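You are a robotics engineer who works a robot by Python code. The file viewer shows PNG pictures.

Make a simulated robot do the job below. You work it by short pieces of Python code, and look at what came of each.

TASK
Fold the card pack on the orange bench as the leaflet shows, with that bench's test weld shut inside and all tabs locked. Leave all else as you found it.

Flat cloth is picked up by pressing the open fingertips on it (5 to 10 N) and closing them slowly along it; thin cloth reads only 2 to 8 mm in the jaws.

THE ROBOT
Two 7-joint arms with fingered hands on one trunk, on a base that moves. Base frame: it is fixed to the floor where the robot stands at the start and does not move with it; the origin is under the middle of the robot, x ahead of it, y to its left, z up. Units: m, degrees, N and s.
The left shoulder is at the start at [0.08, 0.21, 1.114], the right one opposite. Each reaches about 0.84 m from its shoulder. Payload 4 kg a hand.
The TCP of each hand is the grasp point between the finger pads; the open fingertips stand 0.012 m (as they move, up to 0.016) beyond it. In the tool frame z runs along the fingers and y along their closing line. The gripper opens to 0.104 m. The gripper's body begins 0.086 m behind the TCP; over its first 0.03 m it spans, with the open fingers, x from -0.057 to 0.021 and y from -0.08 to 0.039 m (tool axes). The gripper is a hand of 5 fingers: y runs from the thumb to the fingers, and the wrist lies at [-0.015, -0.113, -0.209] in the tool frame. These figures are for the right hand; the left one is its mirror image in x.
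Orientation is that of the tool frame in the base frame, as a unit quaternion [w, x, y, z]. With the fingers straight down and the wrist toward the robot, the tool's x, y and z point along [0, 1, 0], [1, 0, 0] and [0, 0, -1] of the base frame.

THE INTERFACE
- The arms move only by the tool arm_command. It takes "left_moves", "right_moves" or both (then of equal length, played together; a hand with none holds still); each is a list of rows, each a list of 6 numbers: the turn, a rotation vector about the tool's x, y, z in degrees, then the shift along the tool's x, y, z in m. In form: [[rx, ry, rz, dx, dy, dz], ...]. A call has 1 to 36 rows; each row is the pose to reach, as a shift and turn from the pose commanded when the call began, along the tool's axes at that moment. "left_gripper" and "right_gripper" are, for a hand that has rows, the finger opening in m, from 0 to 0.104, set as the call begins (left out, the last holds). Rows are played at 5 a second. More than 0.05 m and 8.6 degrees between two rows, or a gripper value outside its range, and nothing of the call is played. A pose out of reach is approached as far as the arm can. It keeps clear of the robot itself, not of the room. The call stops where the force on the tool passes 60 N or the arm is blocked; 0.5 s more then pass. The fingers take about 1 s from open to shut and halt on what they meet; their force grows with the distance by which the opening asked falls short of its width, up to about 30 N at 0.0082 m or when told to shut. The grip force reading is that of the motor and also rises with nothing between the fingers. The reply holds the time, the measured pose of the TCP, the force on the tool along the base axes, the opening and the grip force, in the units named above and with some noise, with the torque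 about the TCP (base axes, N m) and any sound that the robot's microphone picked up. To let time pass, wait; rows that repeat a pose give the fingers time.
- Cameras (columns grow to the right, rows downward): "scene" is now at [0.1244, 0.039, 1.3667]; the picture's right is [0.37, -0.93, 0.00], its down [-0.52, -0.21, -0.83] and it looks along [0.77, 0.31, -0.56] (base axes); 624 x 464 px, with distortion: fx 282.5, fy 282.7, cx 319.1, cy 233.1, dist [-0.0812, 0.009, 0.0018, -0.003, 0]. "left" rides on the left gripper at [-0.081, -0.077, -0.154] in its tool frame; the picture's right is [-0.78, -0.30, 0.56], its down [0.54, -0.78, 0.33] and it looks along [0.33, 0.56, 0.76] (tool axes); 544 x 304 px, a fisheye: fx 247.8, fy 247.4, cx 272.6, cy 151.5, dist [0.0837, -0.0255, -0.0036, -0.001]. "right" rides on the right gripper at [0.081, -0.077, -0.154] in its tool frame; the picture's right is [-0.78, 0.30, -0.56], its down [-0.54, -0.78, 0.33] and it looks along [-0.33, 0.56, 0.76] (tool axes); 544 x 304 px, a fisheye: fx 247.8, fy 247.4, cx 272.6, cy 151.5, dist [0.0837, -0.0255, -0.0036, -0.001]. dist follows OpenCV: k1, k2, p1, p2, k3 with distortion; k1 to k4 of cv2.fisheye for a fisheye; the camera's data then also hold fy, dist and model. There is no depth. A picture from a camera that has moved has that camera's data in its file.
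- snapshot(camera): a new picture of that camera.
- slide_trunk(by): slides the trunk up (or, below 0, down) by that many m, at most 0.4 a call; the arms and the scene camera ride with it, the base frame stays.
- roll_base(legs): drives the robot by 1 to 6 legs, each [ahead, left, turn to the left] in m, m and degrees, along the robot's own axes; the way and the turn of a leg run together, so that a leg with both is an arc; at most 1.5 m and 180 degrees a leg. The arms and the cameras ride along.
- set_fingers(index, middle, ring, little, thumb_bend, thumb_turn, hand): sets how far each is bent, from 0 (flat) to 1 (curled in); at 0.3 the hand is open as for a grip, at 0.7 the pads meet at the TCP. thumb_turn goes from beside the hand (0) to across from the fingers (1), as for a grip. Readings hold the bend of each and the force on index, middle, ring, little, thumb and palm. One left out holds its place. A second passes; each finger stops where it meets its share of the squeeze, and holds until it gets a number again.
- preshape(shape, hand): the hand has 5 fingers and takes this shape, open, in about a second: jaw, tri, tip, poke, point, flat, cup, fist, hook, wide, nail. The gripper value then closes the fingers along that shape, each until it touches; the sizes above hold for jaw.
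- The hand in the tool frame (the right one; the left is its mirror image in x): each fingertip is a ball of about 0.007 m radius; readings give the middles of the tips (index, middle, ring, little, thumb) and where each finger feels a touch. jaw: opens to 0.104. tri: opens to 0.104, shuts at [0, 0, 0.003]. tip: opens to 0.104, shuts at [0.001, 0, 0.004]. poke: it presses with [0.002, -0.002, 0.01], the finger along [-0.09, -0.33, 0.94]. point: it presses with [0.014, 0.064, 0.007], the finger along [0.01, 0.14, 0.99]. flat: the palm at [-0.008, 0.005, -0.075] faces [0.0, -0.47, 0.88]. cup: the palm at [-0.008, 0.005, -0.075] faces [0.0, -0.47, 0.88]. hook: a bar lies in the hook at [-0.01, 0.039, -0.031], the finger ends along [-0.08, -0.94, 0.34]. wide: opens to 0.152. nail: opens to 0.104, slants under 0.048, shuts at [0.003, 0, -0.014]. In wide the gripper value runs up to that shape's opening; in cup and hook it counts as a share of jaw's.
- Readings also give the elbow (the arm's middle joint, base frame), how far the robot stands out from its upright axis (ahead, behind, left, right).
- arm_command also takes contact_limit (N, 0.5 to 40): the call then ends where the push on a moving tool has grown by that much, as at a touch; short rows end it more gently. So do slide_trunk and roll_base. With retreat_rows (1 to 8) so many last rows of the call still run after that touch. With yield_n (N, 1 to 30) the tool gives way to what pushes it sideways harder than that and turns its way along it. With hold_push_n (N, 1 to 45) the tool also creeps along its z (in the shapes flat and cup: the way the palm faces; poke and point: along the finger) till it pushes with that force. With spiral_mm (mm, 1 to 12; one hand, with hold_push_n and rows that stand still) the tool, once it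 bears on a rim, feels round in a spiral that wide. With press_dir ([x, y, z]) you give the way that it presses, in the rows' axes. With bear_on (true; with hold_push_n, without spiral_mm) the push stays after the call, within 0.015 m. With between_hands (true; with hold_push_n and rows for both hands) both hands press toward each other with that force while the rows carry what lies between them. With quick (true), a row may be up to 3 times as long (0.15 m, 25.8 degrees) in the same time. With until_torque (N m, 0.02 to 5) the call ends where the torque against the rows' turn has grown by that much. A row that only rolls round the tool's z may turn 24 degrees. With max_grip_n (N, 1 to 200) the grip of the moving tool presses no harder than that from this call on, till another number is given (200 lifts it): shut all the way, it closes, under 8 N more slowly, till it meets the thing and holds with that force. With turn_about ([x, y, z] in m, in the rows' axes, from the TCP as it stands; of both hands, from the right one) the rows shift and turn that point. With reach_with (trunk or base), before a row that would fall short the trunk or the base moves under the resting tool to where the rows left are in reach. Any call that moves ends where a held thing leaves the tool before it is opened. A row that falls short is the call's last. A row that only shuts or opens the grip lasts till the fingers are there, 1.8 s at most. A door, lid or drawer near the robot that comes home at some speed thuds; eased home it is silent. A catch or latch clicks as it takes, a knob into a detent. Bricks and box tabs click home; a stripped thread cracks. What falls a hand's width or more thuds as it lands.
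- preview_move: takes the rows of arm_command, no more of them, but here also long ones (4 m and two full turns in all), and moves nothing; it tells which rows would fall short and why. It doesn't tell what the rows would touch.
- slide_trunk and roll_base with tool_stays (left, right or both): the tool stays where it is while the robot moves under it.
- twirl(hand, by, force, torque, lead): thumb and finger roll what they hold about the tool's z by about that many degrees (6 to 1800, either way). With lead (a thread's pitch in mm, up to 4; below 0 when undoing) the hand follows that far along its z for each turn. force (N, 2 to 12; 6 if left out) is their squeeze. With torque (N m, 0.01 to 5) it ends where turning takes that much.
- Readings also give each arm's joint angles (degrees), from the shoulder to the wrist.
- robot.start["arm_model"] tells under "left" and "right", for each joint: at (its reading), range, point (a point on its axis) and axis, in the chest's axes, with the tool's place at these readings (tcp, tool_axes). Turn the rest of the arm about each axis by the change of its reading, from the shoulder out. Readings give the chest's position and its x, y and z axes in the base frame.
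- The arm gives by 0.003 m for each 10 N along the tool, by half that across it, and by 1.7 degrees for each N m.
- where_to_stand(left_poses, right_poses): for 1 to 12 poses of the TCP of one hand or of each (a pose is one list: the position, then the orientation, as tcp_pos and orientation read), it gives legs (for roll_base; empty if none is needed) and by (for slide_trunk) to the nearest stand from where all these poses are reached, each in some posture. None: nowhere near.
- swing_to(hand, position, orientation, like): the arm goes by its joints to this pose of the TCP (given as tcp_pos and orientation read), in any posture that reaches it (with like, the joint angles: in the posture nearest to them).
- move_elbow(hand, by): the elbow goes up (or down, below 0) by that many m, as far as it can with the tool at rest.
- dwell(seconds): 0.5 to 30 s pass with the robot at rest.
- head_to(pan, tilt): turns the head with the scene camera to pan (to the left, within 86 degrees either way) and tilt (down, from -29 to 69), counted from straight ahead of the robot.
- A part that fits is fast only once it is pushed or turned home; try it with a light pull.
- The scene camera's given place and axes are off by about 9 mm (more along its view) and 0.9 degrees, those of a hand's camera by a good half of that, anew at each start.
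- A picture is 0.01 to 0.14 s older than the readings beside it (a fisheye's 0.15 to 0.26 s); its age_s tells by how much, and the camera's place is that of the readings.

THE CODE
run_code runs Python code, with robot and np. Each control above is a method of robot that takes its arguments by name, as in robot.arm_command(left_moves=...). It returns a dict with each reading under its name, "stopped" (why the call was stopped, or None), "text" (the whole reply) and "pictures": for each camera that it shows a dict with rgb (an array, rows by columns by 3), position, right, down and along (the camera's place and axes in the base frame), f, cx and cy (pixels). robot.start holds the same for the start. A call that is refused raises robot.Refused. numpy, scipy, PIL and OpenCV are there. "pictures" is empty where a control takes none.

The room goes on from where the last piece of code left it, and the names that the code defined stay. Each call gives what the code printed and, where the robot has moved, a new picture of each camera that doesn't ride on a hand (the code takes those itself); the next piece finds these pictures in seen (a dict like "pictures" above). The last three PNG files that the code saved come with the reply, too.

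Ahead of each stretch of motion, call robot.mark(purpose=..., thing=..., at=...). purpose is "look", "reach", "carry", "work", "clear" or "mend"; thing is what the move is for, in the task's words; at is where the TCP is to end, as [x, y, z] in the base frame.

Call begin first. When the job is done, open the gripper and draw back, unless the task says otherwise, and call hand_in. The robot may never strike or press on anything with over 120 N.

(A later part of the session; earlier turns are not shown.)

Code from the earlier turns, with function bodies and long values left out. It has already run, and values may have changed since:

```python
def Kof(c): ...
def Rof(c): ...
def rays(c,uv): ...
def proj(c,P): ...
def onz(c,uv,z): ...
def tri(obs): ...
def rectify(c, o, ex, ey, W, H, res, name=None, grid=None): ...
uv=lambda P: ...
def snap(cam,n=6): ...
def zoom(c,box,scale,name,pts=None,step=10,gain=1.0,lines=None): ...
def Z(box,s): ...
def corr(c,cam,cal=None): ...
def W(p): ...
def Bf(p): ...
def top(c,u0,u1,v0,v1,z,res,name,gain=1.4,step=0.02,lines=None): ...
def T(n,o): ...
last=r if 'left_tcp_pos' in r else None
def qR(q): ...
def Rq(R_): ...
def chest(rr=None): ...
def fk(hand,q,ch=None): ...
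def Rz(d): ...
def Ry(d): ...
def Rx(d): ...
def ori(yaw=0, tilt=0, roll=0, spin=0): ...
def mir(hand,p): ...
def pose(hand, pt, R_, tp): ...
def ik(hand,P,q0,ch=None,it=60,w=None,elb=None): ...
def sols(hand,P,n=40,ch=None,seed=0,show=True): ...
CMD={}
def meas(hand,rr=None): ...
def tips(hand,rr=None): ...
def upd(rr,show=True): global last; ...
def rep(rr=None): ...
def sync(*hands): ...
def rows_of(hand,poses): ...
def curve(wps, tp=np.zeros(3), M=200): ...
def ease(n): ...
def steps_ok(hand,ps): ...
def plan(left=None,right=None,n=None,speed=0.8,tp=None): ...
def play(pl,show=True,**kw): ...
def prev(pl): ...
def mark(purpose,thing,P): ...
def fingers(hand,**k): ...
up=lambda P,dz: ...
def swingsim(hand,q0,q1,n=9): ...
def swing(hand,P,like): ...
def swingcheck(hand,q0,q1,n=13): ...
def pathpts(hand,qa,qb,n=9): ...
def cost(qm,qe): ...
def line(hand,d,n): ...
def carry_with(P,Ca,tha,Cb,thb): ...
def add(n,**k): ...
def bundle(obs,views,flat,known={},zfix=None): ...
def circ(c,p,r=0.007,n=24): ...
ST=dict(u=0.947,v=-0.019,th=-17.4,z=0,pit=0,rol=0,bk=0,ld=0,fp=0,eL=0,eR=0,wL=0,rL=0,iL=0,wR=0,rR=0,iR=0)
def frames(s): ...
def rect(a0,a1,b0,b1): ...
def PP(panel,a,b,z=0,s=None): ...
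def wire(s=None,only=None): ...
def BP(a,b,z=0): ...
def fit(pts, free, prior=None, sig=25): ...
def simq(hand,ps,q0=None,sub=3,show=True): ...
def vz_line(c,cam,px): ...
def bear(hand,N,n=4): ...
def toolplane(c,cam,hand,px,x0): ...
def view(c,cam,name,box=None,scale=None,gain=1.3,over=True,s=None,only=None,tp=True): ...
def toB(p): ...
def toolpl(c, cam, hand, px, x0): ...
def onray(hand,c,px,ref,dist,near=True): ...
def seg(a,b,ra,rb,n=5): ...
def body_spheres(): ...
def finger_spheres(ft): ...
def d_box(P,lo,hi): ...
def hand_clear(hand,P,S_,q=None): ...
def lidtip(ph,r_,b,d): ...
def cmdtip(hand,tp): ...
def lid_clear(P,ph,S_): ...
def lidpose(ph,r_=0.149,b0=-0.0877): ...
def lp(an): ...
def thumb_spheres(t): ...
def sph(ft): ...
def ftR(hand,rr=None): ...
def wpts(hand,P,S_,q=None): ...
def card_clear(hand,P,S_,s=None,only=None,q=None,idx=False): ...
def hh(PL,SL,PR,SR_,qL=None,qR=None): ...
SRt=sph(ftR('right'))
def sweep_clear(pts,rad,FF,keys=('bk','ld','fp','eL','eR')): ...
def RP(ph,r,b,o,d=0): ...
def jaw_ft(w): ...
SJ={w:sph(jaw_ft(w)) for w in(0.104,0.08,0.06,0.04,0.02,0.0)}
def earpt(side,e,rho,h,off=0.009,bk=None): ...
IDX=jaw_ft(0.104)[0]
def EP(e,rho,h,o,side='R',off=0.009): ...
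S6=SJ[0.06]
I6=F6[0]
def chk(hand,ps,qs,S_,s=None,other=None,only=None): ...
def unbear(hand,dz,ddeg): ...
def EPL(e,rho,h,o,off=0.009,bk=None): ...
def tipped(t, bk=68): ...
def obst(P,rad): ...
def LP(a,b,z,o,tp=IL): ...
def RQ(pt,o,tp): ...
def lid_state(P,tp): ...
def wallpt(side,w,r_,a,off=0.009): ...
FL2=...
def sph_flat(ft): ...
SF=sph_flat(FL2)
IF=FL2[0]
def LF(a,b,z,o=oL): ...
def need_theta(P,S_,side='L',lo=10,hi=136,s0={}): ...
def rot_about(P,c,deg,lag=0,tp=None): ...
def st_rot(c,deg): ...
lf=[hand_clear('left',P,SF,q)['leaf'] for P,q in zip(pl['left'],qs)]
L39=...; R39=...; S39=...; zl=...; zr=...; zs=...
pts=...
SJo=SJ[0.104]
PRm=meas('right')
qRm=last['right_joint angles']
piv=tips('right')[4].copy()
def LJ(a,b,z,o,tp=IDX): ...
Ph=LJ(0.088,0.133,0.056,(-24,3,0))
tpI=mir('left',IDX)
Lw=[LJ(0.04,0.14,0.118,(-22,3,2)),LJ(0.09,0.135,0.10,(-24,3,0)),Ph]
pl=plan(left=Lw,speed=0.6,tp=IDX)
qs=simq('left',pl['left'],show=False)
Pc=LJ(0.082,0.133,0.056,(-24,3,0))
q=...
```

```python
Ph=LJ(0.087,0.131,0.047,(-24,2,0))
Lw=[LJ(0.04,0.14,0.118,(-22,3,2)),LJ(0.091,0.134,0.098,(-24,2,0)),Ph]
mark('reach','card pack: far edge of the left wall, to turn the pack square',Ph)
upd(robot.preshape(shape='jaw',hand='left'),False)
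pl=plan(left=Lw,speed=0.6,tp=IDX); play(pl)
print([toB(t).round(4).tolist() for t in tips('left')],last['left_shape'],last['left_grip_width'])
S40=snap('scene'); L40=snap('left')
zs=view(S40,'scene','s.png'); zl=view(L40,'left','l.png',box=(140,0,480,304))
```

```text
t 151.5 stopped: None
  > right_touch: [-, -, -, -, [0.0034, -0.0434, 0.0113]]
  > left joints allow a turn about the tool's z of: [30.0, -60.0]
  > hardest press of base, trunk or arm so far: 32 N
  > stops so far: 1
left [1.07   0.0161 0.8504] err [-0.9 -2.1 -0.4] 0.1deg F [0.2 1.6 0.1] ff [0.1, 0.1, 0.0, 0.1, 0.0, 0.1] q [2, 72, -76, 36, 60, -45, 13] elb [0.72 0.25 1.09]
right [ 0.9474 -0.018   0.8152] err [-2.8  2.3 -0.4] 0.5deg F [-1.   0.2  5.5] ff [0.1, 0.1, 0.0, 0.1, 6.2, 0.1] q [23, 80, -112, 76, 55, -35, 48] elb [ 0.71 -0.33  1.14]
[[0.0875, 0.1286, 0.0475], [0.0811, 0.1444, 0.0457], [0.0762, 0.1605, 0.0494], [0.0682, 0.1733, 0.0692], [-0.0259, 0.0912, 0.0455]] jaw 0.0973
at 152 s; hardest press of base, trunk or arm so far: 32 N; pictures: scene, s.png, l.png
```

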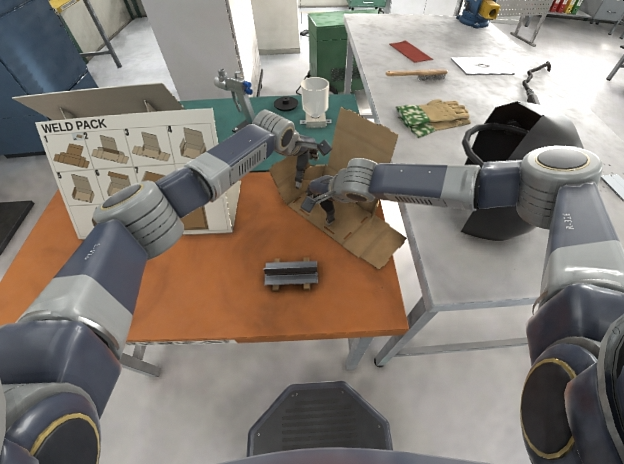

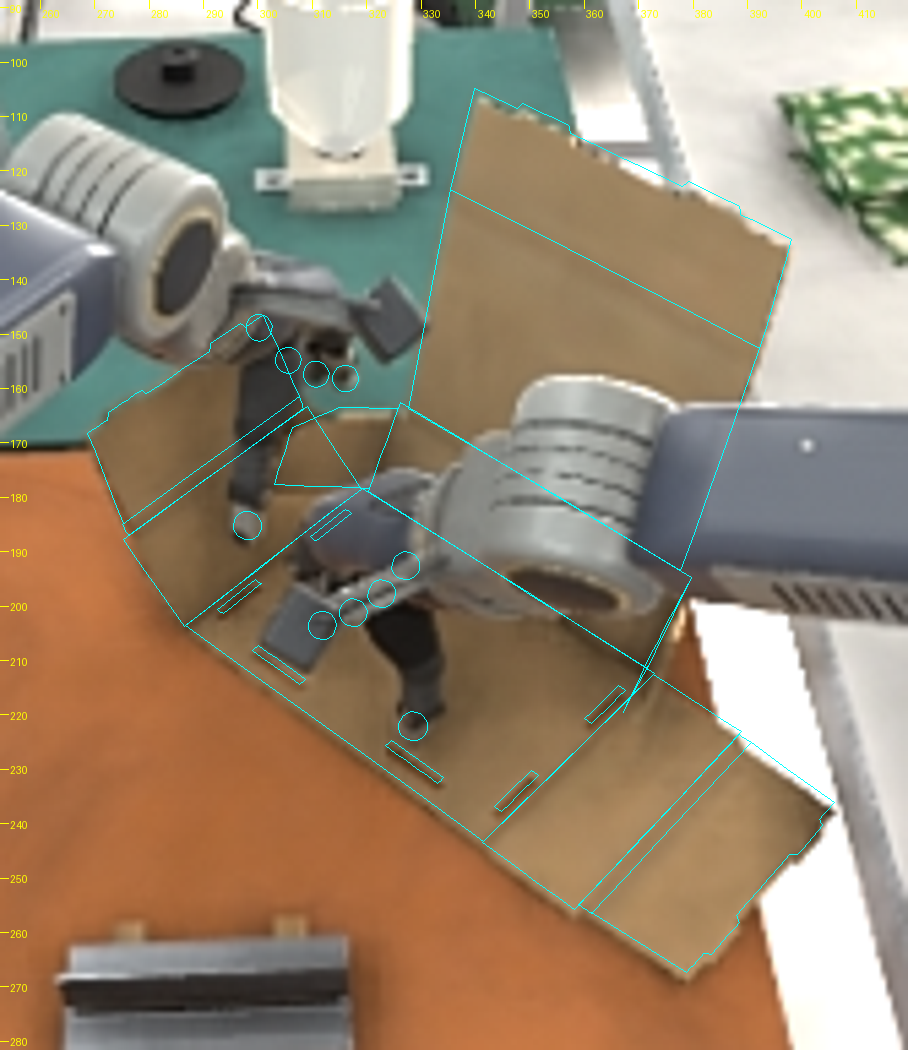

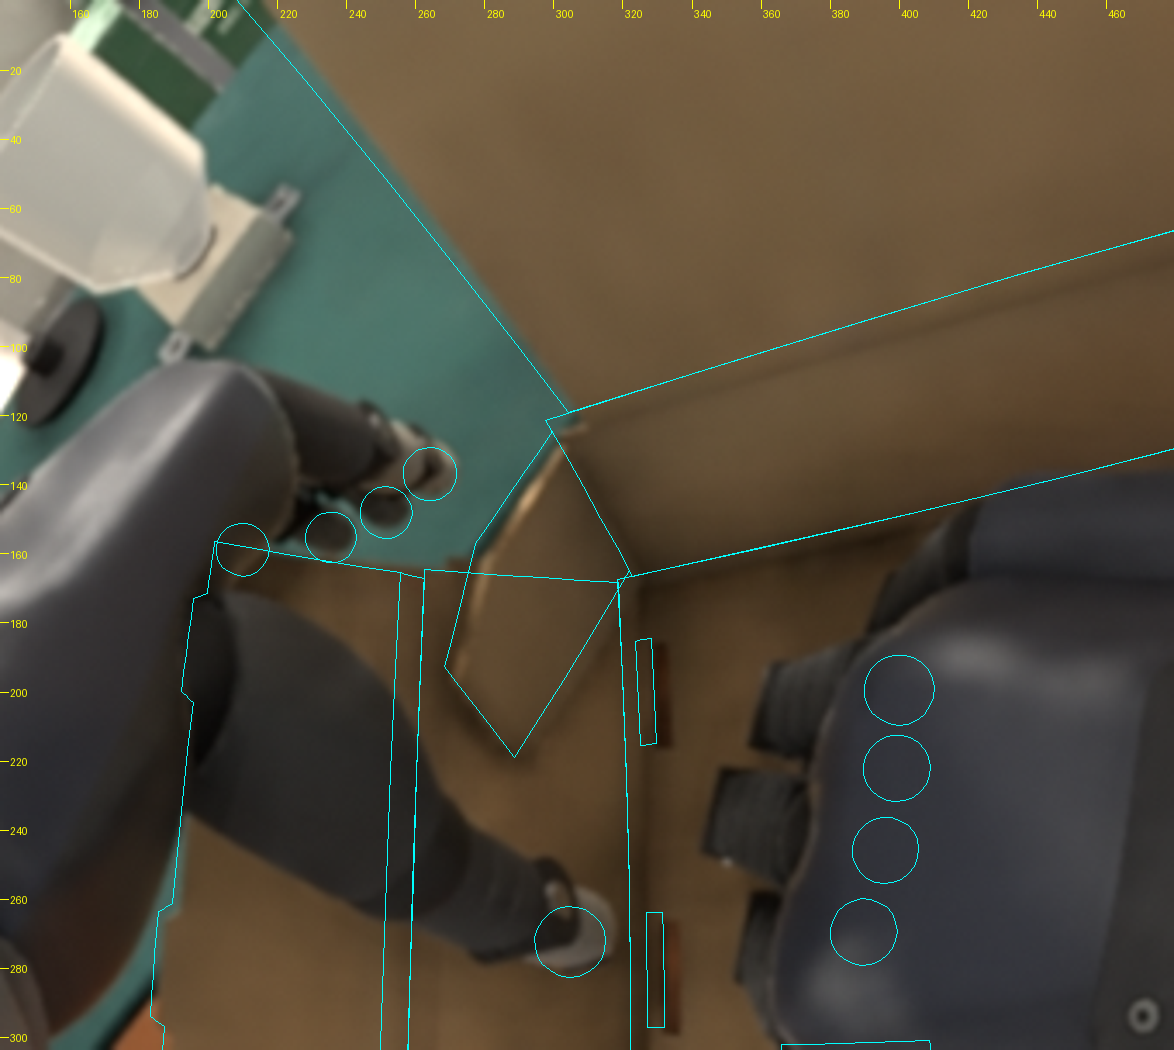

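```python
piv=tips('right')[4].copy(); sync('left'); Pc=CMD['left']
ps=[rot_about(Pc,piv,44.5*x,44.5*x*0.25,tpI) for x in ease(13)]
mark('work','card pack: turn it square about the right thumb',ps[-1]); print(steps_ok('left',ps))
play({'left':ps}); ST.update(st_rot(piv,42.5))
S41=snap('scene'); L41=snap('left'); R41=snap('right')
zs=view(S41,'scene','s.png'); zl=view(L41,'left','l.png',box=(140,0,480,304)); zr=view(R41,'right','r.png',box=(100,0,400,304))
```

```text
True
t 155.2 stopped: None
  > left_touch: [[-0.0044, 0.0488, -0.0055], -, -, -, -]
  > right_touch: [-, -, -, -, [-0.0015, -0.0431, 0.0115]]
  > left joints allow a turn about the tool's z of: [110.0, -90.0]
  > hardest press of base, trunk or arm so far: 32 N
  > stops so far: 1
left [0.9879 0.1261 0.8489] err [ 1.4  3.6 -1.5] 0.4deg F [ 1.1  0.2 -0.1] ff [1.3, 0.0, 0.2, 0.0, 0.1, 0.0] q [25, 65, -85, 74, 29, -68, 66] elb [0.67 0.36 1.06]
right [ 0.9473 -0.0178  0.8152] err [-2.8  2.5 -0.4] 0.4deg F [-1.9 -0.4  5.9] ff [0.0, 0.0, 0.0, 0.1, 6.3, 0.1] q [23, 80, -112, 75, 54, -35, 48] elb [ 0.71 -0.33  1.14]
at 156 s; hardest press of base, trunk or arm so far: 32 N; pictures: scene, s.png, l.png, r.png
```

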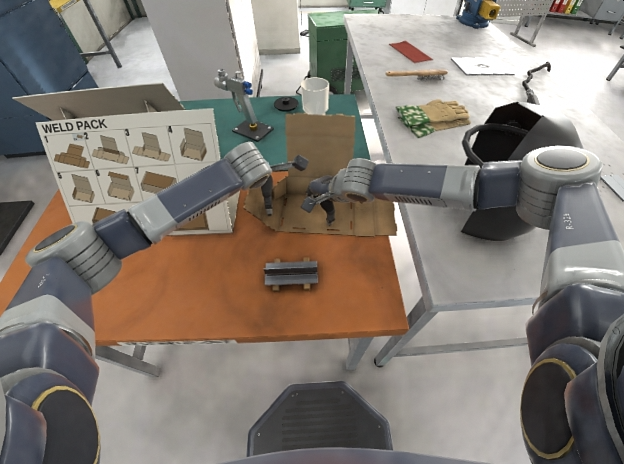

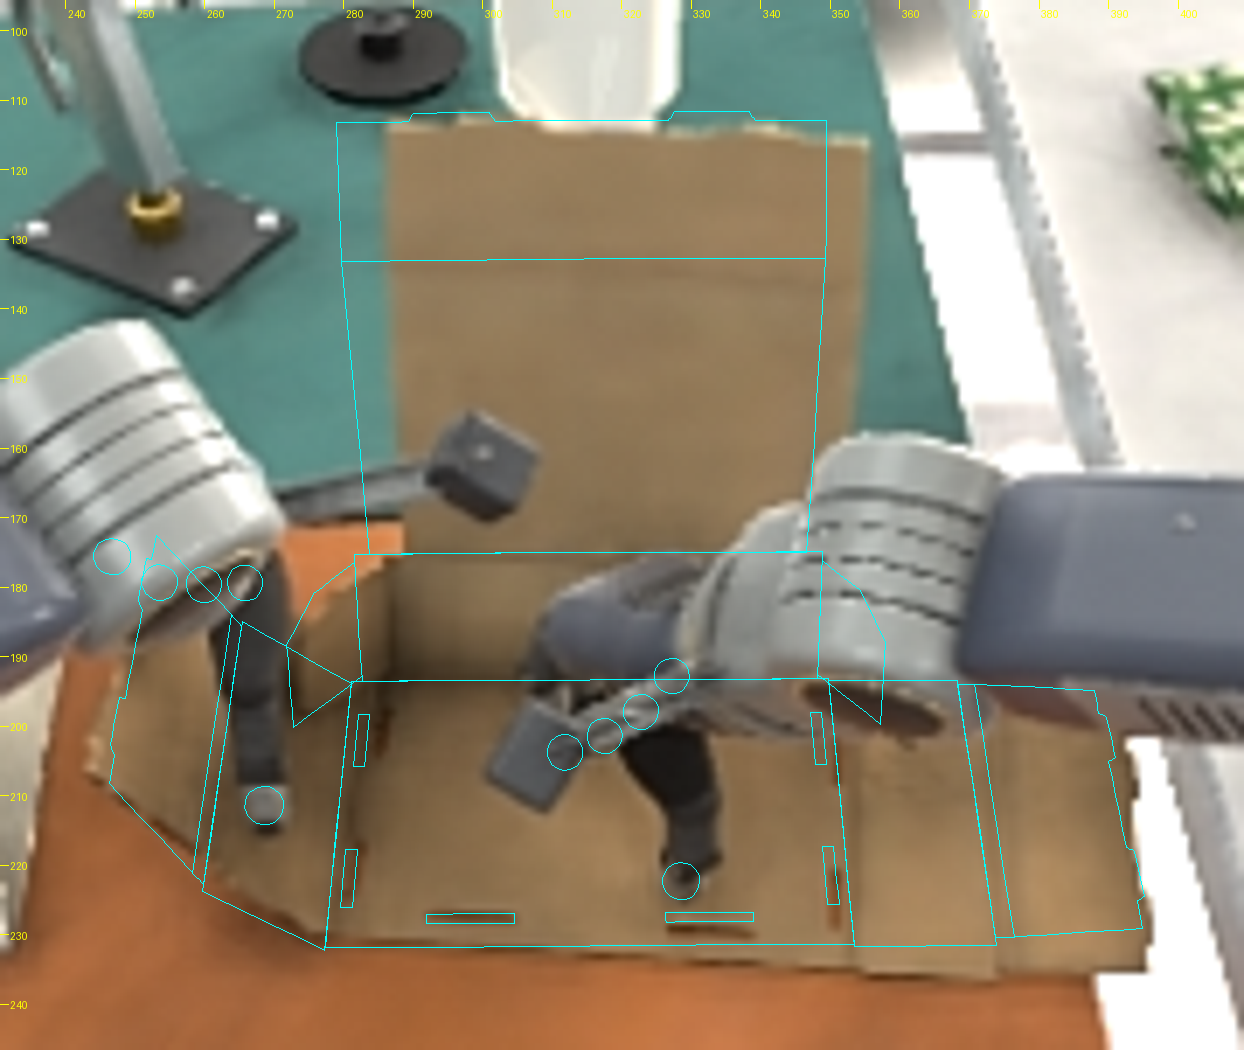

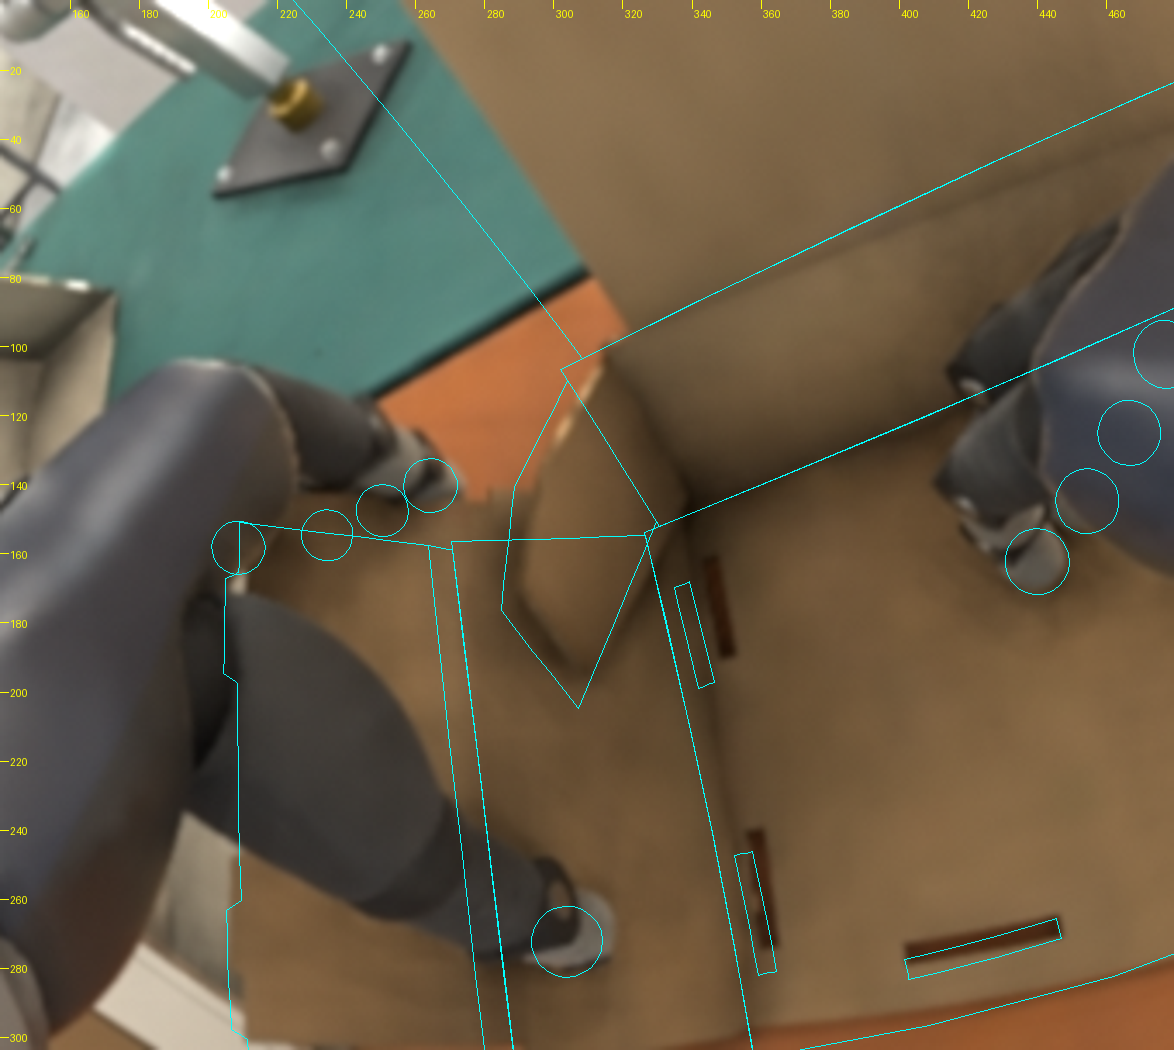

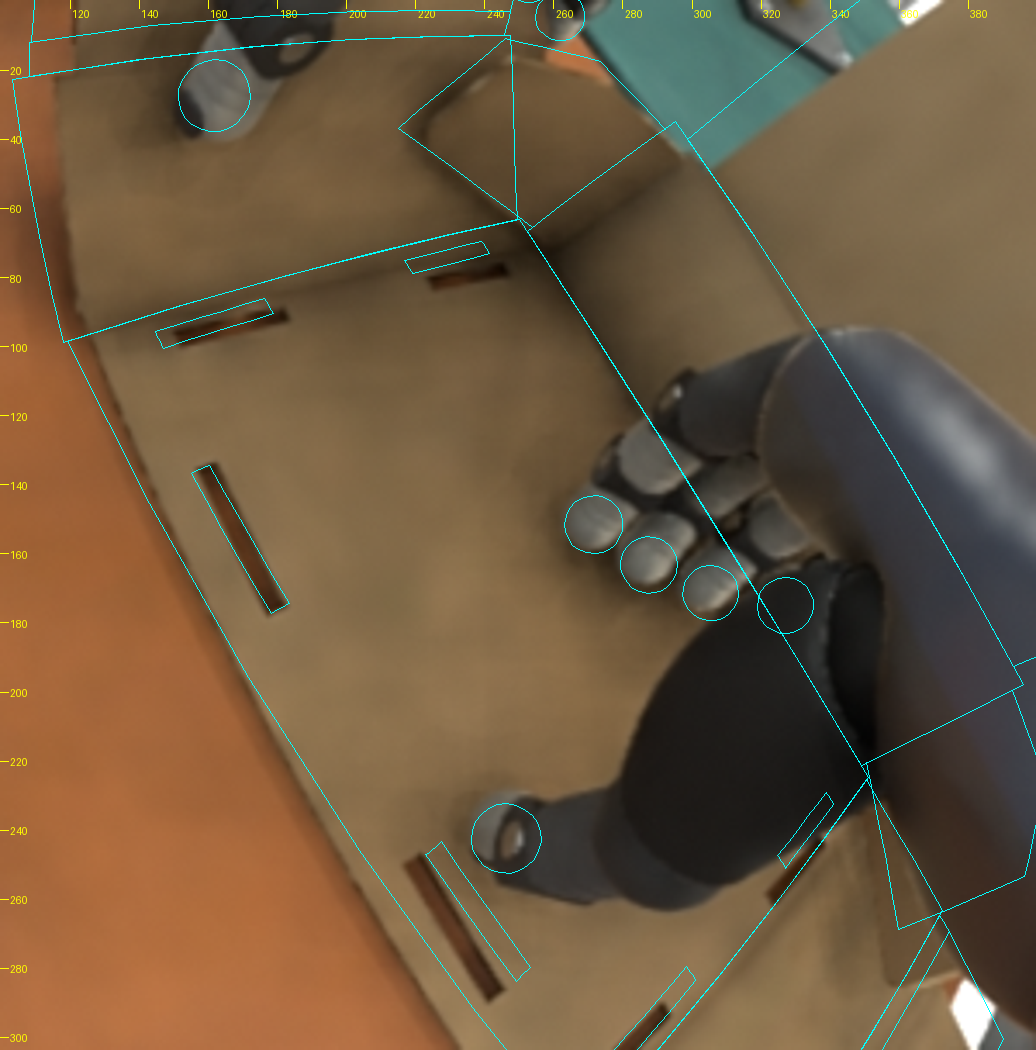

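```python
pts=[(S41,'scene',zs(*px),pn,a,b) for px,pn,a,b in(((1147,972),'iR',-0.0645,-0.0495),((385,124),'fp',0.05,0.0877),((868,143),'fp',0.05,-0.0877),((996,979),'wR',-0.0685,-0.0535),((85,772),'iL',-0.0645,0.0495),((711,931),'base',-0.0545,-0.045))]
pts+=[(R41,'right',zr(*px),pn,a,b) for px,pn,a,b in(((240,538),'base',-0.0545,0.045),((455,928),'base',-0.0545,-0.045),((231,329),'base',-0.035,0.092),((468,277),'base',0.035,0.092),((797,871),'base',0.035,-0.092),((888,987),'eR',0.002,-0.063))]
pts+=[(L41,'left',zl(*px),pn,a,b) for px,pn,a,b in(((983,938),'base',-0.0545,0.045),((762,888),'base',-0.035,0.092),((720,607),'base',0.035,0.092),((574,668),'eL',0.002,0.063),((627,328),'ld',0,0.0877))]
fit(pts,['u','v','th','wL','rL','bk','ld','eL','eR'])
print([PP(*x).round(4).tolist() for x in(('iR',0.064,-0.0495),('iR',0.048,-0.0525),('iR',-0.064,-0.0495),('iL',-0.064,0.0495))])
zs=view(S41,'scene','s.png')
```

```text
{'u': 0.955, 'v': -0.0079, 'th': -7.1, 'wL': 46.7, 'rL': 3.8, 'bk': 62.0, 'ld': 16.3, 'eL': 65.2, 'eR': 71.3} res [ 0.3  1.1 -1.8 -0.7  1.8 -0.3  0.2 -0.   0.4  0.6 -0.1 -0.   1.  -0.2  0.3  1.3  1.9 -1.5  2.  -0.3  1.   0.7  0.5 -0.4 -0.1  2.3 -0.6  1.  -0.7  0.4 -0.2
  1.5 -0.8 -1.1]
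[[0.9928, -0.2227, 0.8024], [0.9765, -0.2237, 0.8024], [0.8658, -0.2069, 0.8024], [0.9126, 0.1699, 0.8849]]
at 156 s; hardest press of base, trunk or arm so far: 32 N; pictures: s.png
```

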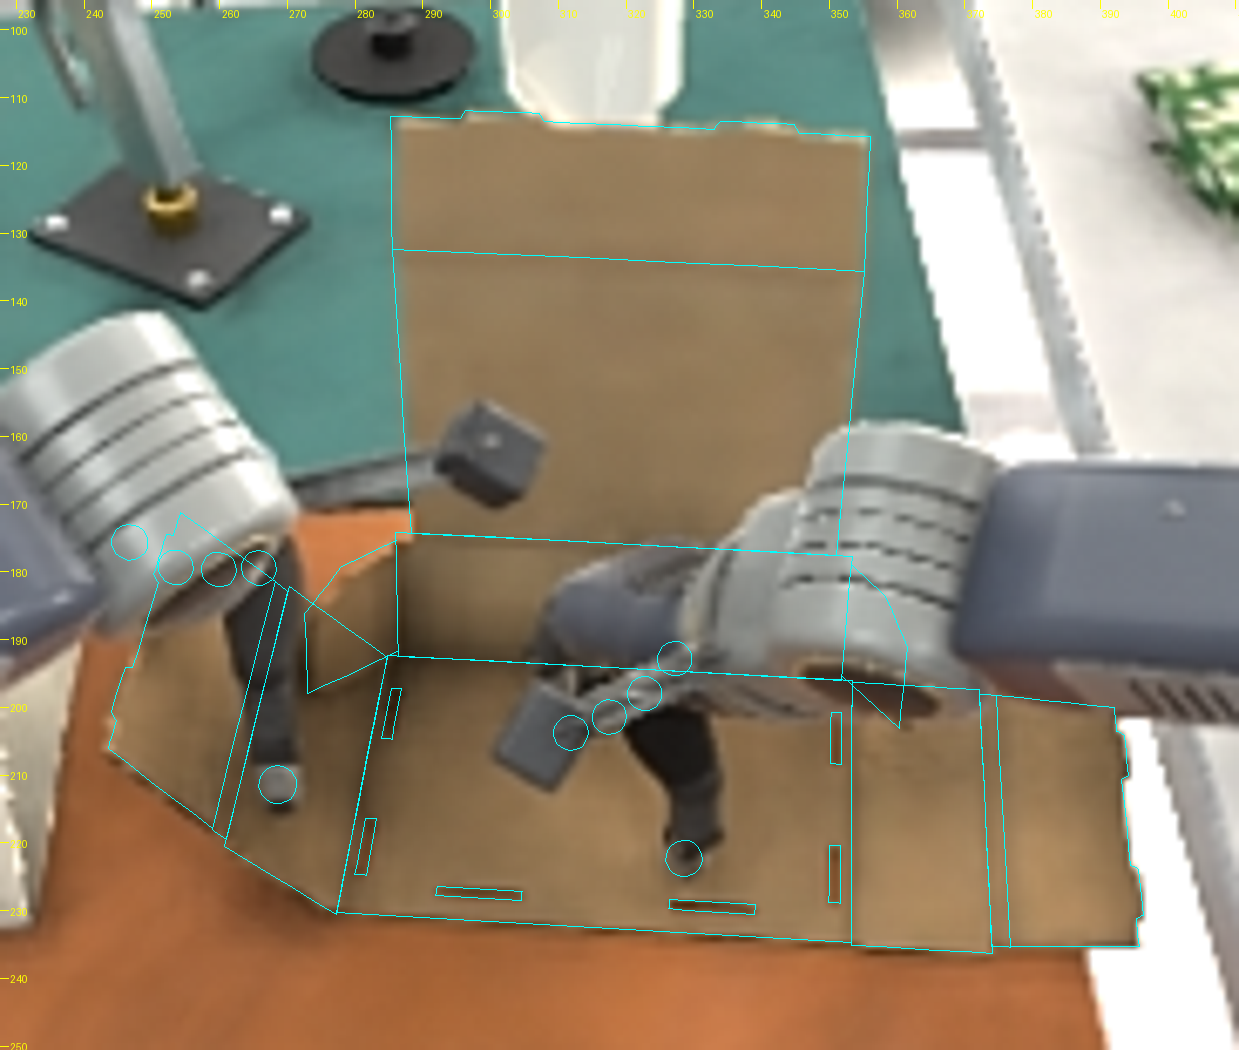

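```python
ST_save=dict(ST); ST.update(st_rot(tips('right')[4],3.0)); print(ST,PP('iR',-0.0645,-0.0495),PP('iR',0.048,-0.0525))
# 1: thumb in the gap
rng=np.random.default_rng(3); res=[]
for w in(0.104,0.06):
    ft=jaw_ft(w); S_=SJ[w]
    for i in range(2500):
        yaw,tilt,roll,dv=rng.uniform([-20,35,0,-0.204],[25,68,45,-0.198])
        P=pose('right',[0.897,dv,0.790],ori(yaw,tilt,roll),ft[4]); pts,rad=wpts('right',P,S_); o=obst(pts,rad); ob=obst(pts[:-11],rad[:-11])
        sh=P[1]@(S_[-7][0]-S_[-11][0]); res.append((min(o['slab'],ob['bench'],o['weld'],o['bench']+0.008),w,yaw,tilt,roll,dv,o['slab'],o['bench'],ob['bench'],np.degrees(np.arcsin(sh[2]/np.linalg.norm(sh)))))
res=np.array(res); ok=res[res[:,0]>0.008]; print(len(ok)); print(ok[np.argsort(ok[:,-1])][:10].round(3))
```

```text
{'u': 0.9534814161157564, 'v': -0.005709348237527941, 'th': -4.0906119882796945, 'z': 0, 'pit': 0, 'rol': 0, 'bk': 62.016788076624806, 'ld': 16.315163799649547, 'fp': 0, 'eL': 65.2372466170493, 'eR': 71.25243840843571, 'wL': 46.67272879730821, 'rL': 3.792038639299352, 'iL': 0, 'wR': 0, 'rR': 0, 'iR': 0} [ 0.8743 -0.2091  0.8024] [ 0.9863 -0.2201  0.8024]
121
[[  0.008   0.104 -18.399  50.091   5.905  -0.203   0.014   0.      0.048  54.871]
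 [  0.009   0.104 -13.431  49.457   3.618  -0.204   0.013   0.001   0.051  54.907]
 [  0.01    0.104 -10.375  49.07    2.477  -0.204   0.012   0.002   0.054  54.942]
 [  0.008   0.104 -14.488  48.415   0.868  -0.203   0.02    0.      0.054  55.033]
 [  0.008   0.104 -14.137  50.166   9.12   -0.201   0.008   0.001   0.045  55.39 ]
 [  0.009   0.104 -17.423  49.391  10.591  -0.203   0.009   0.002   0.047  56.334]
 [  0.009   0.104  -6.812  47.212   1.454  -0.201   0.013   0.001   0.058  56.365]
 [  0.009   0.104  -0.68   46.93    1.195  -0.2     0.009   0.001   0.061  56.538]
 [  0.009   0.104  -9.857  48.116   5.489  -0.203   0.009   0.002   0.056  56.686]
 [  0.01    0.104 -15.267  48.384   7.424  -0.203   0.012   0.002   0.052  56.845]]
at 156 s; hardest press of base, trunk or arm so far: 32 N; pictures: none, as the robot has not moved
```

```python
FTg=np.array([[0.0117,0.0945,-0.0214],[-0.0106,0.1022,-0.0145],[-0.0319,0.0955,-0.0212],[-0.053,0.0747,-0.035],[0,-0.03,0.0027]])
shapes={'open':(jaw_ft(0.104),SJ[0.104]),'w.08':(jaw_ft(0.08),SJ[0.08]),'gen':(FTg,SRt)}
F0=frames(ST); ue=PP('iR',-0.0645,-0.04)[0]
for nm,(ft,S_) in shapes.items():
  for dep in(0.004,0.009):
    rng=np.random.default_rng(3); res=[]; L_=np.array([s[0] for s in S_]); rad=np.array([s[1] for s in S_]); tsub=np.array([s[0] for s in seg(S_[-11][0],S_[-9][0],0,0,7)+seg(S_[-8][0],S_[-5][0],0,0,7)]); trad=np.r_[np.linspace(0.008,0.0105,7),np.linspace(0.0105,0.012,7)]
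    for i in range(1500):
        yaw,tilt,roll,dv=rng.uniform([-35,35,-5,-0.204],[5,62,30,-0.198]); R_=ori(yaw,tilt,roll)
        rel=(tsub-ft[4])@R_.T; du=np.maximum(-(rel[:,0]+dep),0); m=du<trad; z=0.8002-(rel[m,2]+np.sqrt(trad[m]**2-du[m]**2)).max()
        p0=np.array([ue+dep,dv,z]); pts=(L_-ft[4])@R_.T+p0; o=obst(pts,rad); ob=obst(pts[:-11],rad[:-11]); ot=obst(rel+p0,trad); oth=obst(pts[-4:],rad[-4:])
        sh=rel[6]-rel[0]; res.append((min(o['slab'],ob['bench'],oth['bench'],o['weld'],ot['bench']*2+0.003),yaw,tilt,roll,dv,z,o['slab'],ot['bench'],min(ob['bench'],oth['bench']),o['weld'],np.degrees(np.arcsin(sh[2]/np.linalg.norm(sh)))))
    res=np.array(res); print(nm,dep); print(res[np.argsort(-res[:,0])][:3].round(3))
```

```text
open 0.004
[[ -0.003 -14.075  47.056   7.226  -0.204   0.772  -0.002  -0.003   0.004   0.084  56.242]
 [ -0.003 -10.548  56.308   4.384  -0.204   0.78   -0.003  -0.003   0.006   0.08   46.633]
 [ -0.003   2.003  46.557  -3.134  -0.203   0.776  -0.003  -0.003   0.006   0.103  53.28 ]]
open 0.009
[[ -0.01   -7.826  46.862   3.573  -0.203   0.762  -0.009  -0.006  -0.007   0.087  55.497]
 [ -0.01   -7.96   59.025   0.13   -0.204   0.775  -0.008  -0.006  -0.001   0.079  42.869]
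 [ -0.01  -10.548  56.308   4.384  -0.204   0.772  -0.01   -0.006  -0.001   0.078  46.633]]
w.08 0.004
[[-0.002  2.003 46.557 -3.134 -0.203  0.786 -0.001 -0.003  0.006  0.106 32.972]
 [-0.002  4.344 41.614  2.129 -0.201  0.784 -0.002 -0.003  0.009  0.12  39.425]
 [-0.003  4.964 39.975 -0.404 -0.201  0.784  0.002 -0.003  0.009  0.117 40.092]]
w.08 0.009
[[-0.005  4.344 41.614  2.129 -0.201  0.779 -0.004 -0.004  0.004  0.118 39.425]
 [-0.005  2.274 41.585  0.147 -0.202  0.779 -0.004 -0.004  0.003  0.11  38.784]
 [-0.006  2.003 46.557 -3.134 -0.203  0.782 -0.005 -0.004  0.002  0.104 32.972]]
gen 0.004
[[-0.002  3.273 36.075  8.719 -0.204  0.787 -0.002  0.001  0.007  0.137 29.948]
 [-0.002  3.413 36.103  3.836 -0.202  0.787  0.001 -0.002  0.005  0.125 28.648]
 [-0.002  1.232 35.896  7.239 -0.201  0.787 -0.001 -0.003  0.006  0.127 29.757]]
gen 0.009
[[-0.003  3.413 36.103  3.836 -0.202  0.784 -0.003 -0.003  0.002  0.123 28.648]
 [-0.004  1.232 35.896  7.239 -0.201  0.783 -0.004 -0.003  0.002  0.125 29.757]
 [-0.005  3.273 36.075  8.719 -0.204  0.783 -0.005  0.     0.004  0.135 29.948]]
at 156 s; hardest press of base, trunk or arm so far: 32 N; pictures: none, as the robot has not moved
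```

```python
ST.update(ST_save); sync('left'); unbear('right',0.002,0.2)
def RF(a,b,z,o): return pose('right',BP(a,b,z),ori(*o),IF)
oR=(-6,25,1)
P=RF(-0.036,-0.160,0,oR); pts,rad=wpts('right',P,SF); Rin=up(P,0.8003+0.005-(pts[:,2]-rad).min()); zR=toB(Rin[0]+Rin[1]@IF)[2]
Rpre=RF(-0.09,-0.160,zR+0.002,oR); Rhi=RF(-0.085,-0.145,0.10,(0,20,0))
print('in',[toB(Rin[0]+Rin[1]@t).round(3).tolist() for t in FL2],need_theta(Rin,SF,'R'))
Rw=[up(meas('right'),0.035),RQ(BP(-0.02,-0.04,0.095),(22,10,0),I6),Rhi]
Lw=[(CMD['left'][0]+np.array([0.005,0,0.035]),CMD['left'][1]),LJ(0.06,0.125,0.125,(-4,14,0)),LJ(0.06,0.06,0.135,(-14,26,0)),pose('left',lidtip(84,0.138,0.012,-0.012),ori(-20,32,0),jaw_ft(0.104)[1])]
pl=plan(left=Lw,right=Rw,speed=0.6); qr=simq('right',pl['right'],show=False); ql=simq('left',pl['left'],show=False)
for PL,q1,PR,q2 in zip(pl['left'],ql,pl['right'],qr):
    cl=card_clear('left',PL,SJo); cr=card_clear('right',PR,S6); k=min(cl,key=cl.get); k2=min(cr,key=cr.get)
    print('L',k,cl[k],min(hand_clear('left',PL,SJo,q1).values()),q1.round(),'R',k2,cr[k2],min(hand_clear('right',PR,S6,q2).values()),q2.round(),'hh',hh(PL,SJo,PR,S6,q1,q2))
q=qr[-1]
for P in line(Rhi,Rpre,4)+[Rin] if False else [Rhi,up(Rpre,0.04),Rpre,Rin]:
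    q,_=ik('right',P,q); print(hand_clear('right',P,SF,q),q.round(),fk('right',q)[2][3].round(2))
```

```text
in [[-0.036, -0.16, 0.014], [-0.027, -0.182, 0.01], [-0.034, -0.204, 0.013], [-0.06, -0.225, 0.011], [-0.083, -0.128, 0.019]] (26.5, 28, [-0.062, -0.162, 0.022])
L iL 0.0003 0.0268 [ 25.  67. -83.  74.  32. -70.  64.] R base 0.0165 0.0186 [  23.   82. -111.   76.   57.  -36.   46.] hh 0.0504
L iL 0.0042 0.0274 [ 26.  69. -82.  76.  33. -70.  63.] R base 0.041 0.0431 [  24.   84. -109.   79.   58.  -38.   48.] hh 0.0478
L iL 0.0156 0.03 [ 29.  69. -83.  82.  31. -69.  62.] R ld 0.0601 0.0624 [  29.   86. -109.   88.   50.  -40.   56.] hh 0.0491
L iL 0.0288 0.0337 [ 32.  68. -85.  87.  28. -66.  61.] R eR 0.0566 0.0755 [  36.   86. -108.   97.   41.  -43.   63.] hh 0.0638
L iL 0.0373 0.0383 [ 35.  67. -87.  91.  25. -63.  60.] R eR 0.0592 0.0768 [  42.   84. -108.  104.   32.  -47.   70.] hh 0.0782
L iL 0.0391 0.0448 [ 36.  65. -88.  92.  20. -59.  61.] R eR 0.0676 0.0747 [  46.   81. -109.  111.   24.  -52.   75.] hh 0.0884
L ld 0.0428 0.0623 [ 36.  63. -90.  93.  15. -55.  62.] R eR 0.0837 0.0703 [  50.   77. -112.  116.   16.  -57.   80.] hh 0.0941
L ld 0.0403 0.0781 [ 35.  61. -91.  93.   9. -52.  64.] R wR 0.0809 0.0622 [  55.   73. -116.  121.    7.  -62.   84.] hh 0.1001
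L ld 0.0377 0.0748 [ 33.  59. -91.  92.   3. -49.  66.] R wR 0.0751 0.0489 [  60.   69. -122.  124.   -3.  -66.   88.] hh 0.1075
L ld 0.0343 0.0719 [ 30.  58. -90.  90.  -1. -46.  67.] R wR 0.0734 0.0336 [  65.   65. -130.  126.  -13.  -69.   92.] hh 0.11
L ld 0.0321 0.0702 [ 28.  57. -90.  89.  -3. -45.  68.] R wR 0.0751 0.0228 [  68.   64. -135.  126.  -18.  -70.   95.] hh 0.1113
{'bench': 0.0911, 'slab': 0.0508, 'helm': 0.1386, 'leaf': 0.2985, 'weld': 0.1242} [  68.   64. -135.  126.  -18.  -70.   95.] [ 0.53 -0.46  1.06]
{'bench': 0.047, 'slab': 0.0076, 'helm': 0.1233, 'leaf': 0.2684, 'weld': 0.1125} [  71.   53. -144.  115.  -36.  -73.  104.] [ 0.51 -0.44  1.02]
{'bench': 0.007, 'slab': 0.0069, 'helm': 0.1286, 'leaf': 0.2542, 'weld': 0.1092} [  71.   50. -147.  108.  -40.  -70.  109.] [ 0.51 -0.43  1.01]
{'bench': 0.005, 'slab': 0.0003, 'helm': 0.122, 'leaf': 0.2608, 'weld': 0.0803} [  66.   50. -136.  101.  -34.  -63.  106.] [ 0.53 -0.42  1.  ]
at 156 s; hardest press of base, trunk or arm so far: 32 N; pictures: none, as the robot has not moved
```

```python
for oR,b in(((-6,19,1),-0.155),((-12,20,1),-0.155),((0,18,1),-0.15),((-3,16,0),-0.152)):
    P=RF(-0.036,b,0,oR); pts,rad=wpts('right',P,SF); Rin=up(P,0.8003+0.005-(pts[:,2]-rad).min()); zR=toB(Rin[0]+Rin[1]@IF)[2]
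    Rpre=RF(-0.088,b,zR+0.002,oR); Rhi=RF(-0.07,b+0.012,0.10,(oR[0]+5,oR[1]-2,0))
    p1=plan(right=[up(meas('right'),0.035),RQ(BP(-0.02,-0.04,0.095),(22,10,0),I6),Rhi],speed=0.6)['right']; q=simq('right',p1,show=False)[-1]; o=[]
    for P0,P1 in((Rhi,Rpre),(Rpre,Rin)):
        f=curve([P0,P1])[0]
        for x in(0.25,0.5,0.75,1): q,_=ik('right',f(x),q)
        o.append((hand_clear('right',P1,SF,q)['slab'],q.round().astype(int).tolist()))
    print(oR,b,o,need_theta(Rin,SF,'R'),card_clear('right',Rin,SF,tipped(20,62),('wR','iR')))
```

```text
(-6, 19, 1) -0.155 [(0.0116, [65, 54, -143, 112, -28, -72, 106]), (0.0052, [61, 55, -133, 105, -21, -65, 103])] (32.5, 28, [-0.061, -0.157, 0.025]) {'wR': 0.0108, 'iR': 0.0099}
(-12, 20, 1) -0.155 [(0.0153, [56, 53, -141, 110, -24, -83, 112]), (0.0089, [53, 55, -132, 104, -19, -75, 109])] (32.5, 28, [-0.061, -0.154, 0.024]) {'wR': 0.011, 'iR': 0.0115}
(0, 18, 1) -0.15 [(0.0135, [74, 55, -142, 113, -29, -60, 98]), (0.0071, [68, 56, -132, 106, -21, -55, 95])] (34.0, 28, [-0.061, -0.154, 0.026]) {'wR': 0.0097, 'iR': 0.0077}
(-3, 16, 0) -0.152 [(0.013, [67, 56, -141, 114, -23, -68, 100]), (0.0066, [62, 58, -131, 107, -16, -62, 97])] (34.0, 28, [-0.06, -0.155, 0.026]) {'wR': 0.0086, 'iR': 0.0072}
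at 156 s; hardest press of base, trunk or arm so far: 32 N; pictures: none, as the robot has not moved
```

```python
oR=(-9,20,1); bR=-0.152
P=RF(-0.036,bR,0,oR); pts,rad=wpts('right',P,SF); Rin=up(P,0.8003+0.005-(pts[:,2]-rad).min()); zR=toB(Rin[0]+Rin[1]@IF)[2]
Rpre=RF(-0.088,bR+0.002,zR+0.003,oR); Rhi=RF(-0.07,bR+0.014,0.10,(-3,18,0))
Rw=[up(meas('right'),0.035),RQ(BP(-0.02,-0.04,0.095),(22,10,0),I6),Rhi]
pl=plan(left=Lw,right=Rw,speed=0.6)
mark('reach','right side wall of the card pack; left hand to the lid to tip the pack',Rpre)
play(pl); sync()
rr=upd(robot.preshape(shape='flat',hand='right'),False); print(rr['right_fingertips'])
S42=snap('scene'); L42=snap('left'); zs=view(S42,'scene','s.png'); zl=view(L42,'left','l.png',box=(0,0,544,304))
```

```text
t 158.7 stopped: None
  > left joints allow a turn about the tool's z of: [340.0, -160.0]
  > right joints allow a turn about the tool's z of: [60.0, -70.0]
  > hardest press of base, trunk or arm so far: 32 N
  > stops so far: 1
left [ 0.9701 -0.0006  0.9131] err [-2.8 -3.6  0.5] 0.5deg F [-0.6  1.7  0.3] ff [0.0, 0.1, 0.0, 0.0, 0.0, 0.1] q [27, 58, -90, 89, -3, -46, 69] elb [0.66 0.36 1.02]
right [ 0.7815 -0.1442  0.8492] err [-1.7 -1.5 -0.4] 0.6deg F [0.3 0.4 1.1] ff [0.0, 0.1, 0.1, 0.0, 0.0, 0.1] q [62, 63, -129, 125, -12, -76, 95] elb [ 0.56 -0.44  1.06]
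[[0.0103, 0.0927, -0.0201], [-0.0115, 0.0986, -0.0135], [-0.0326, 0.0911, -0.0169], [-0.0544, 0.0722, -0.0319], [0.0455, 0.0537, -0.0468]]
at 160 s; hardest press of base, trunk or arm so far: 32 N; pictures: scene, s.png, l.png
```

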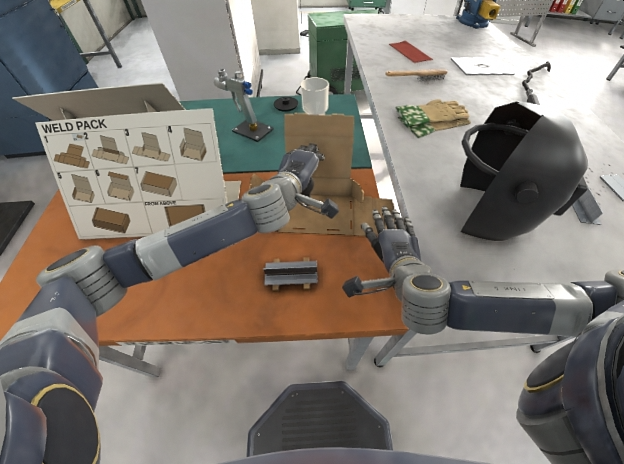

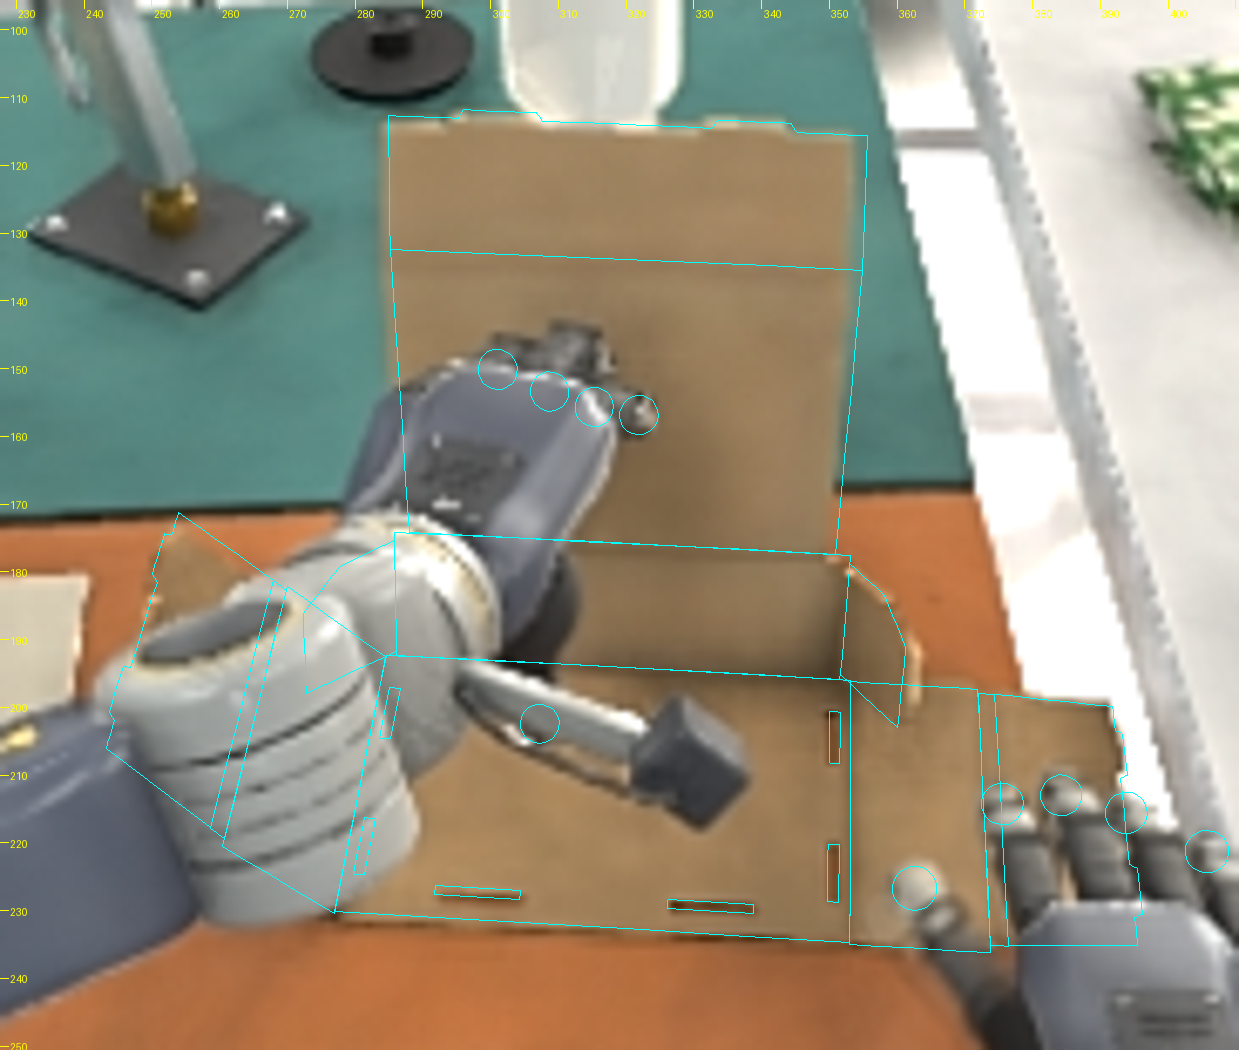

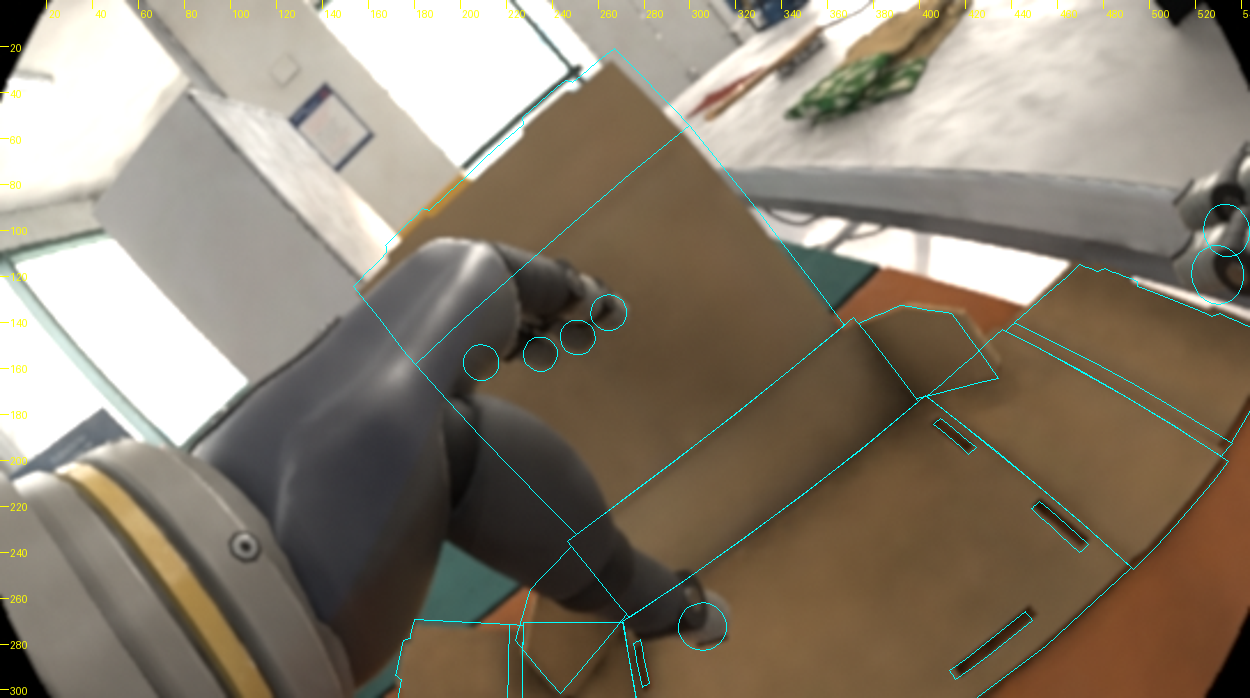

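```python
MJ=jaw_ft(0.104)[1]
def LL(ph,o=(-20,30,0)): return pose('left',lidtip(ph,0.139,0.008,-0.009),ori(*o),MJ)
for ph in(54,53,52,51): print(ph,card_clear('left',LL(ph),SJo,tipped(20,62),('ld','bk','eL','wL','iL'),idx=True))
Lw=[LL(68,(-20,32,0)),LL(52.5)]
pl=plan(left=Lw,right=[up(Rpre,0.035),Rpre],n=9); qr=simq('right',pl['right'],show=False)
print([min(hand_clear('right',P,SF,q).values()) for P,q in zip(pl['right'],qr)],qr[-1].round())
mark('work','card pack: tip it back by the lid so that the right wing comes off the bench',Lw[-1])
play(pl)
S43=snap('scene'); R43=snap('right'); s_t=tipped(20,62); s_={**ST,**s_t}
print([toB(t).round(4).tolist() for t in tips('right')])
zs=view(S43,'scene','s.png',s=s_); zr=view(R43,'right','r.png',box=(60,0,400,200),s=s_)
```

```text
54 {'bk': (0.0555, 55), 'ld': (0.0064, 46), 'eL': (0.0853, 55), 'wL': (0.0822, 55), 'iL': (0.1006, 15)}
53 {'bk': (0.0532, 55), 'ld': (0.004, 46), 'eL': (0.0843, 55), 'wL': (0.0819, 55), 'iL': (0.1001, 15)}
52 {'bk': (0.0508, 55), 'ld': (0.0015, 46), 'eL': (0.0834, 55), 'wL': (0.0816, 55), 'iL': (0.0993, 14)}
51 {'bk': (0.0484, 55), 'ld': (-0.0009, 46), 'eL': (0.0824, 55), 'wL': (0.0813, 55), 'iL': (0.0984, 14)}
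[0.0485, 0.0395, 0.031, 0.0238, 0.019, 0.0184, 0.0184, 0.0132, 0.008] [  62.   51. -142.  111.  -28.  -78.  108.]
t 163.1 stopped: None
  > left joints allow a turn about the tool's z of: [100.0, -110.0]
  > right joints allow a turn about the tool's z of: [60.0, -330.0]
  > hardest press of base, trunk or arm so far: 32 N
  > stops so far: 1
left [ 1.0488 -0.0071  0.8915] err [ 2.9  2.7 -0.2] 0.6deg F [-0.5 -0.1 -0.4] ff [0.0, 0.1, 0.0, 0.0, 0.0, 0.1] q [17, 63, -86, 68, 4, -35, 68] elb [0.69 0.32 1.04]
right [ 0.7686 -0.1423  0.7622] err [ 2.9  0.5 -1.5] 0.4deg F [-0.2  0.2  0.2] ff [0.0, 0.0, 0.0, 0.1, 0.0, 0.1] q [62, 52, -141, 111, -28, -77, 107] elb [ 0.55 -0.42  1.01]
[[-0.0865, -0.1473, 0.0159], [-0.0765, -0.1712, 0.014], [-0.0852, -0.1927, 0.0155], [-0.1108, -0.2141, 0.0192], [-0.1306, -0.1187, 0.0238]]
at 164 s; hardest press of base, trunk or arm so far: 32 N; pictures: scene, s.png, r.png
```

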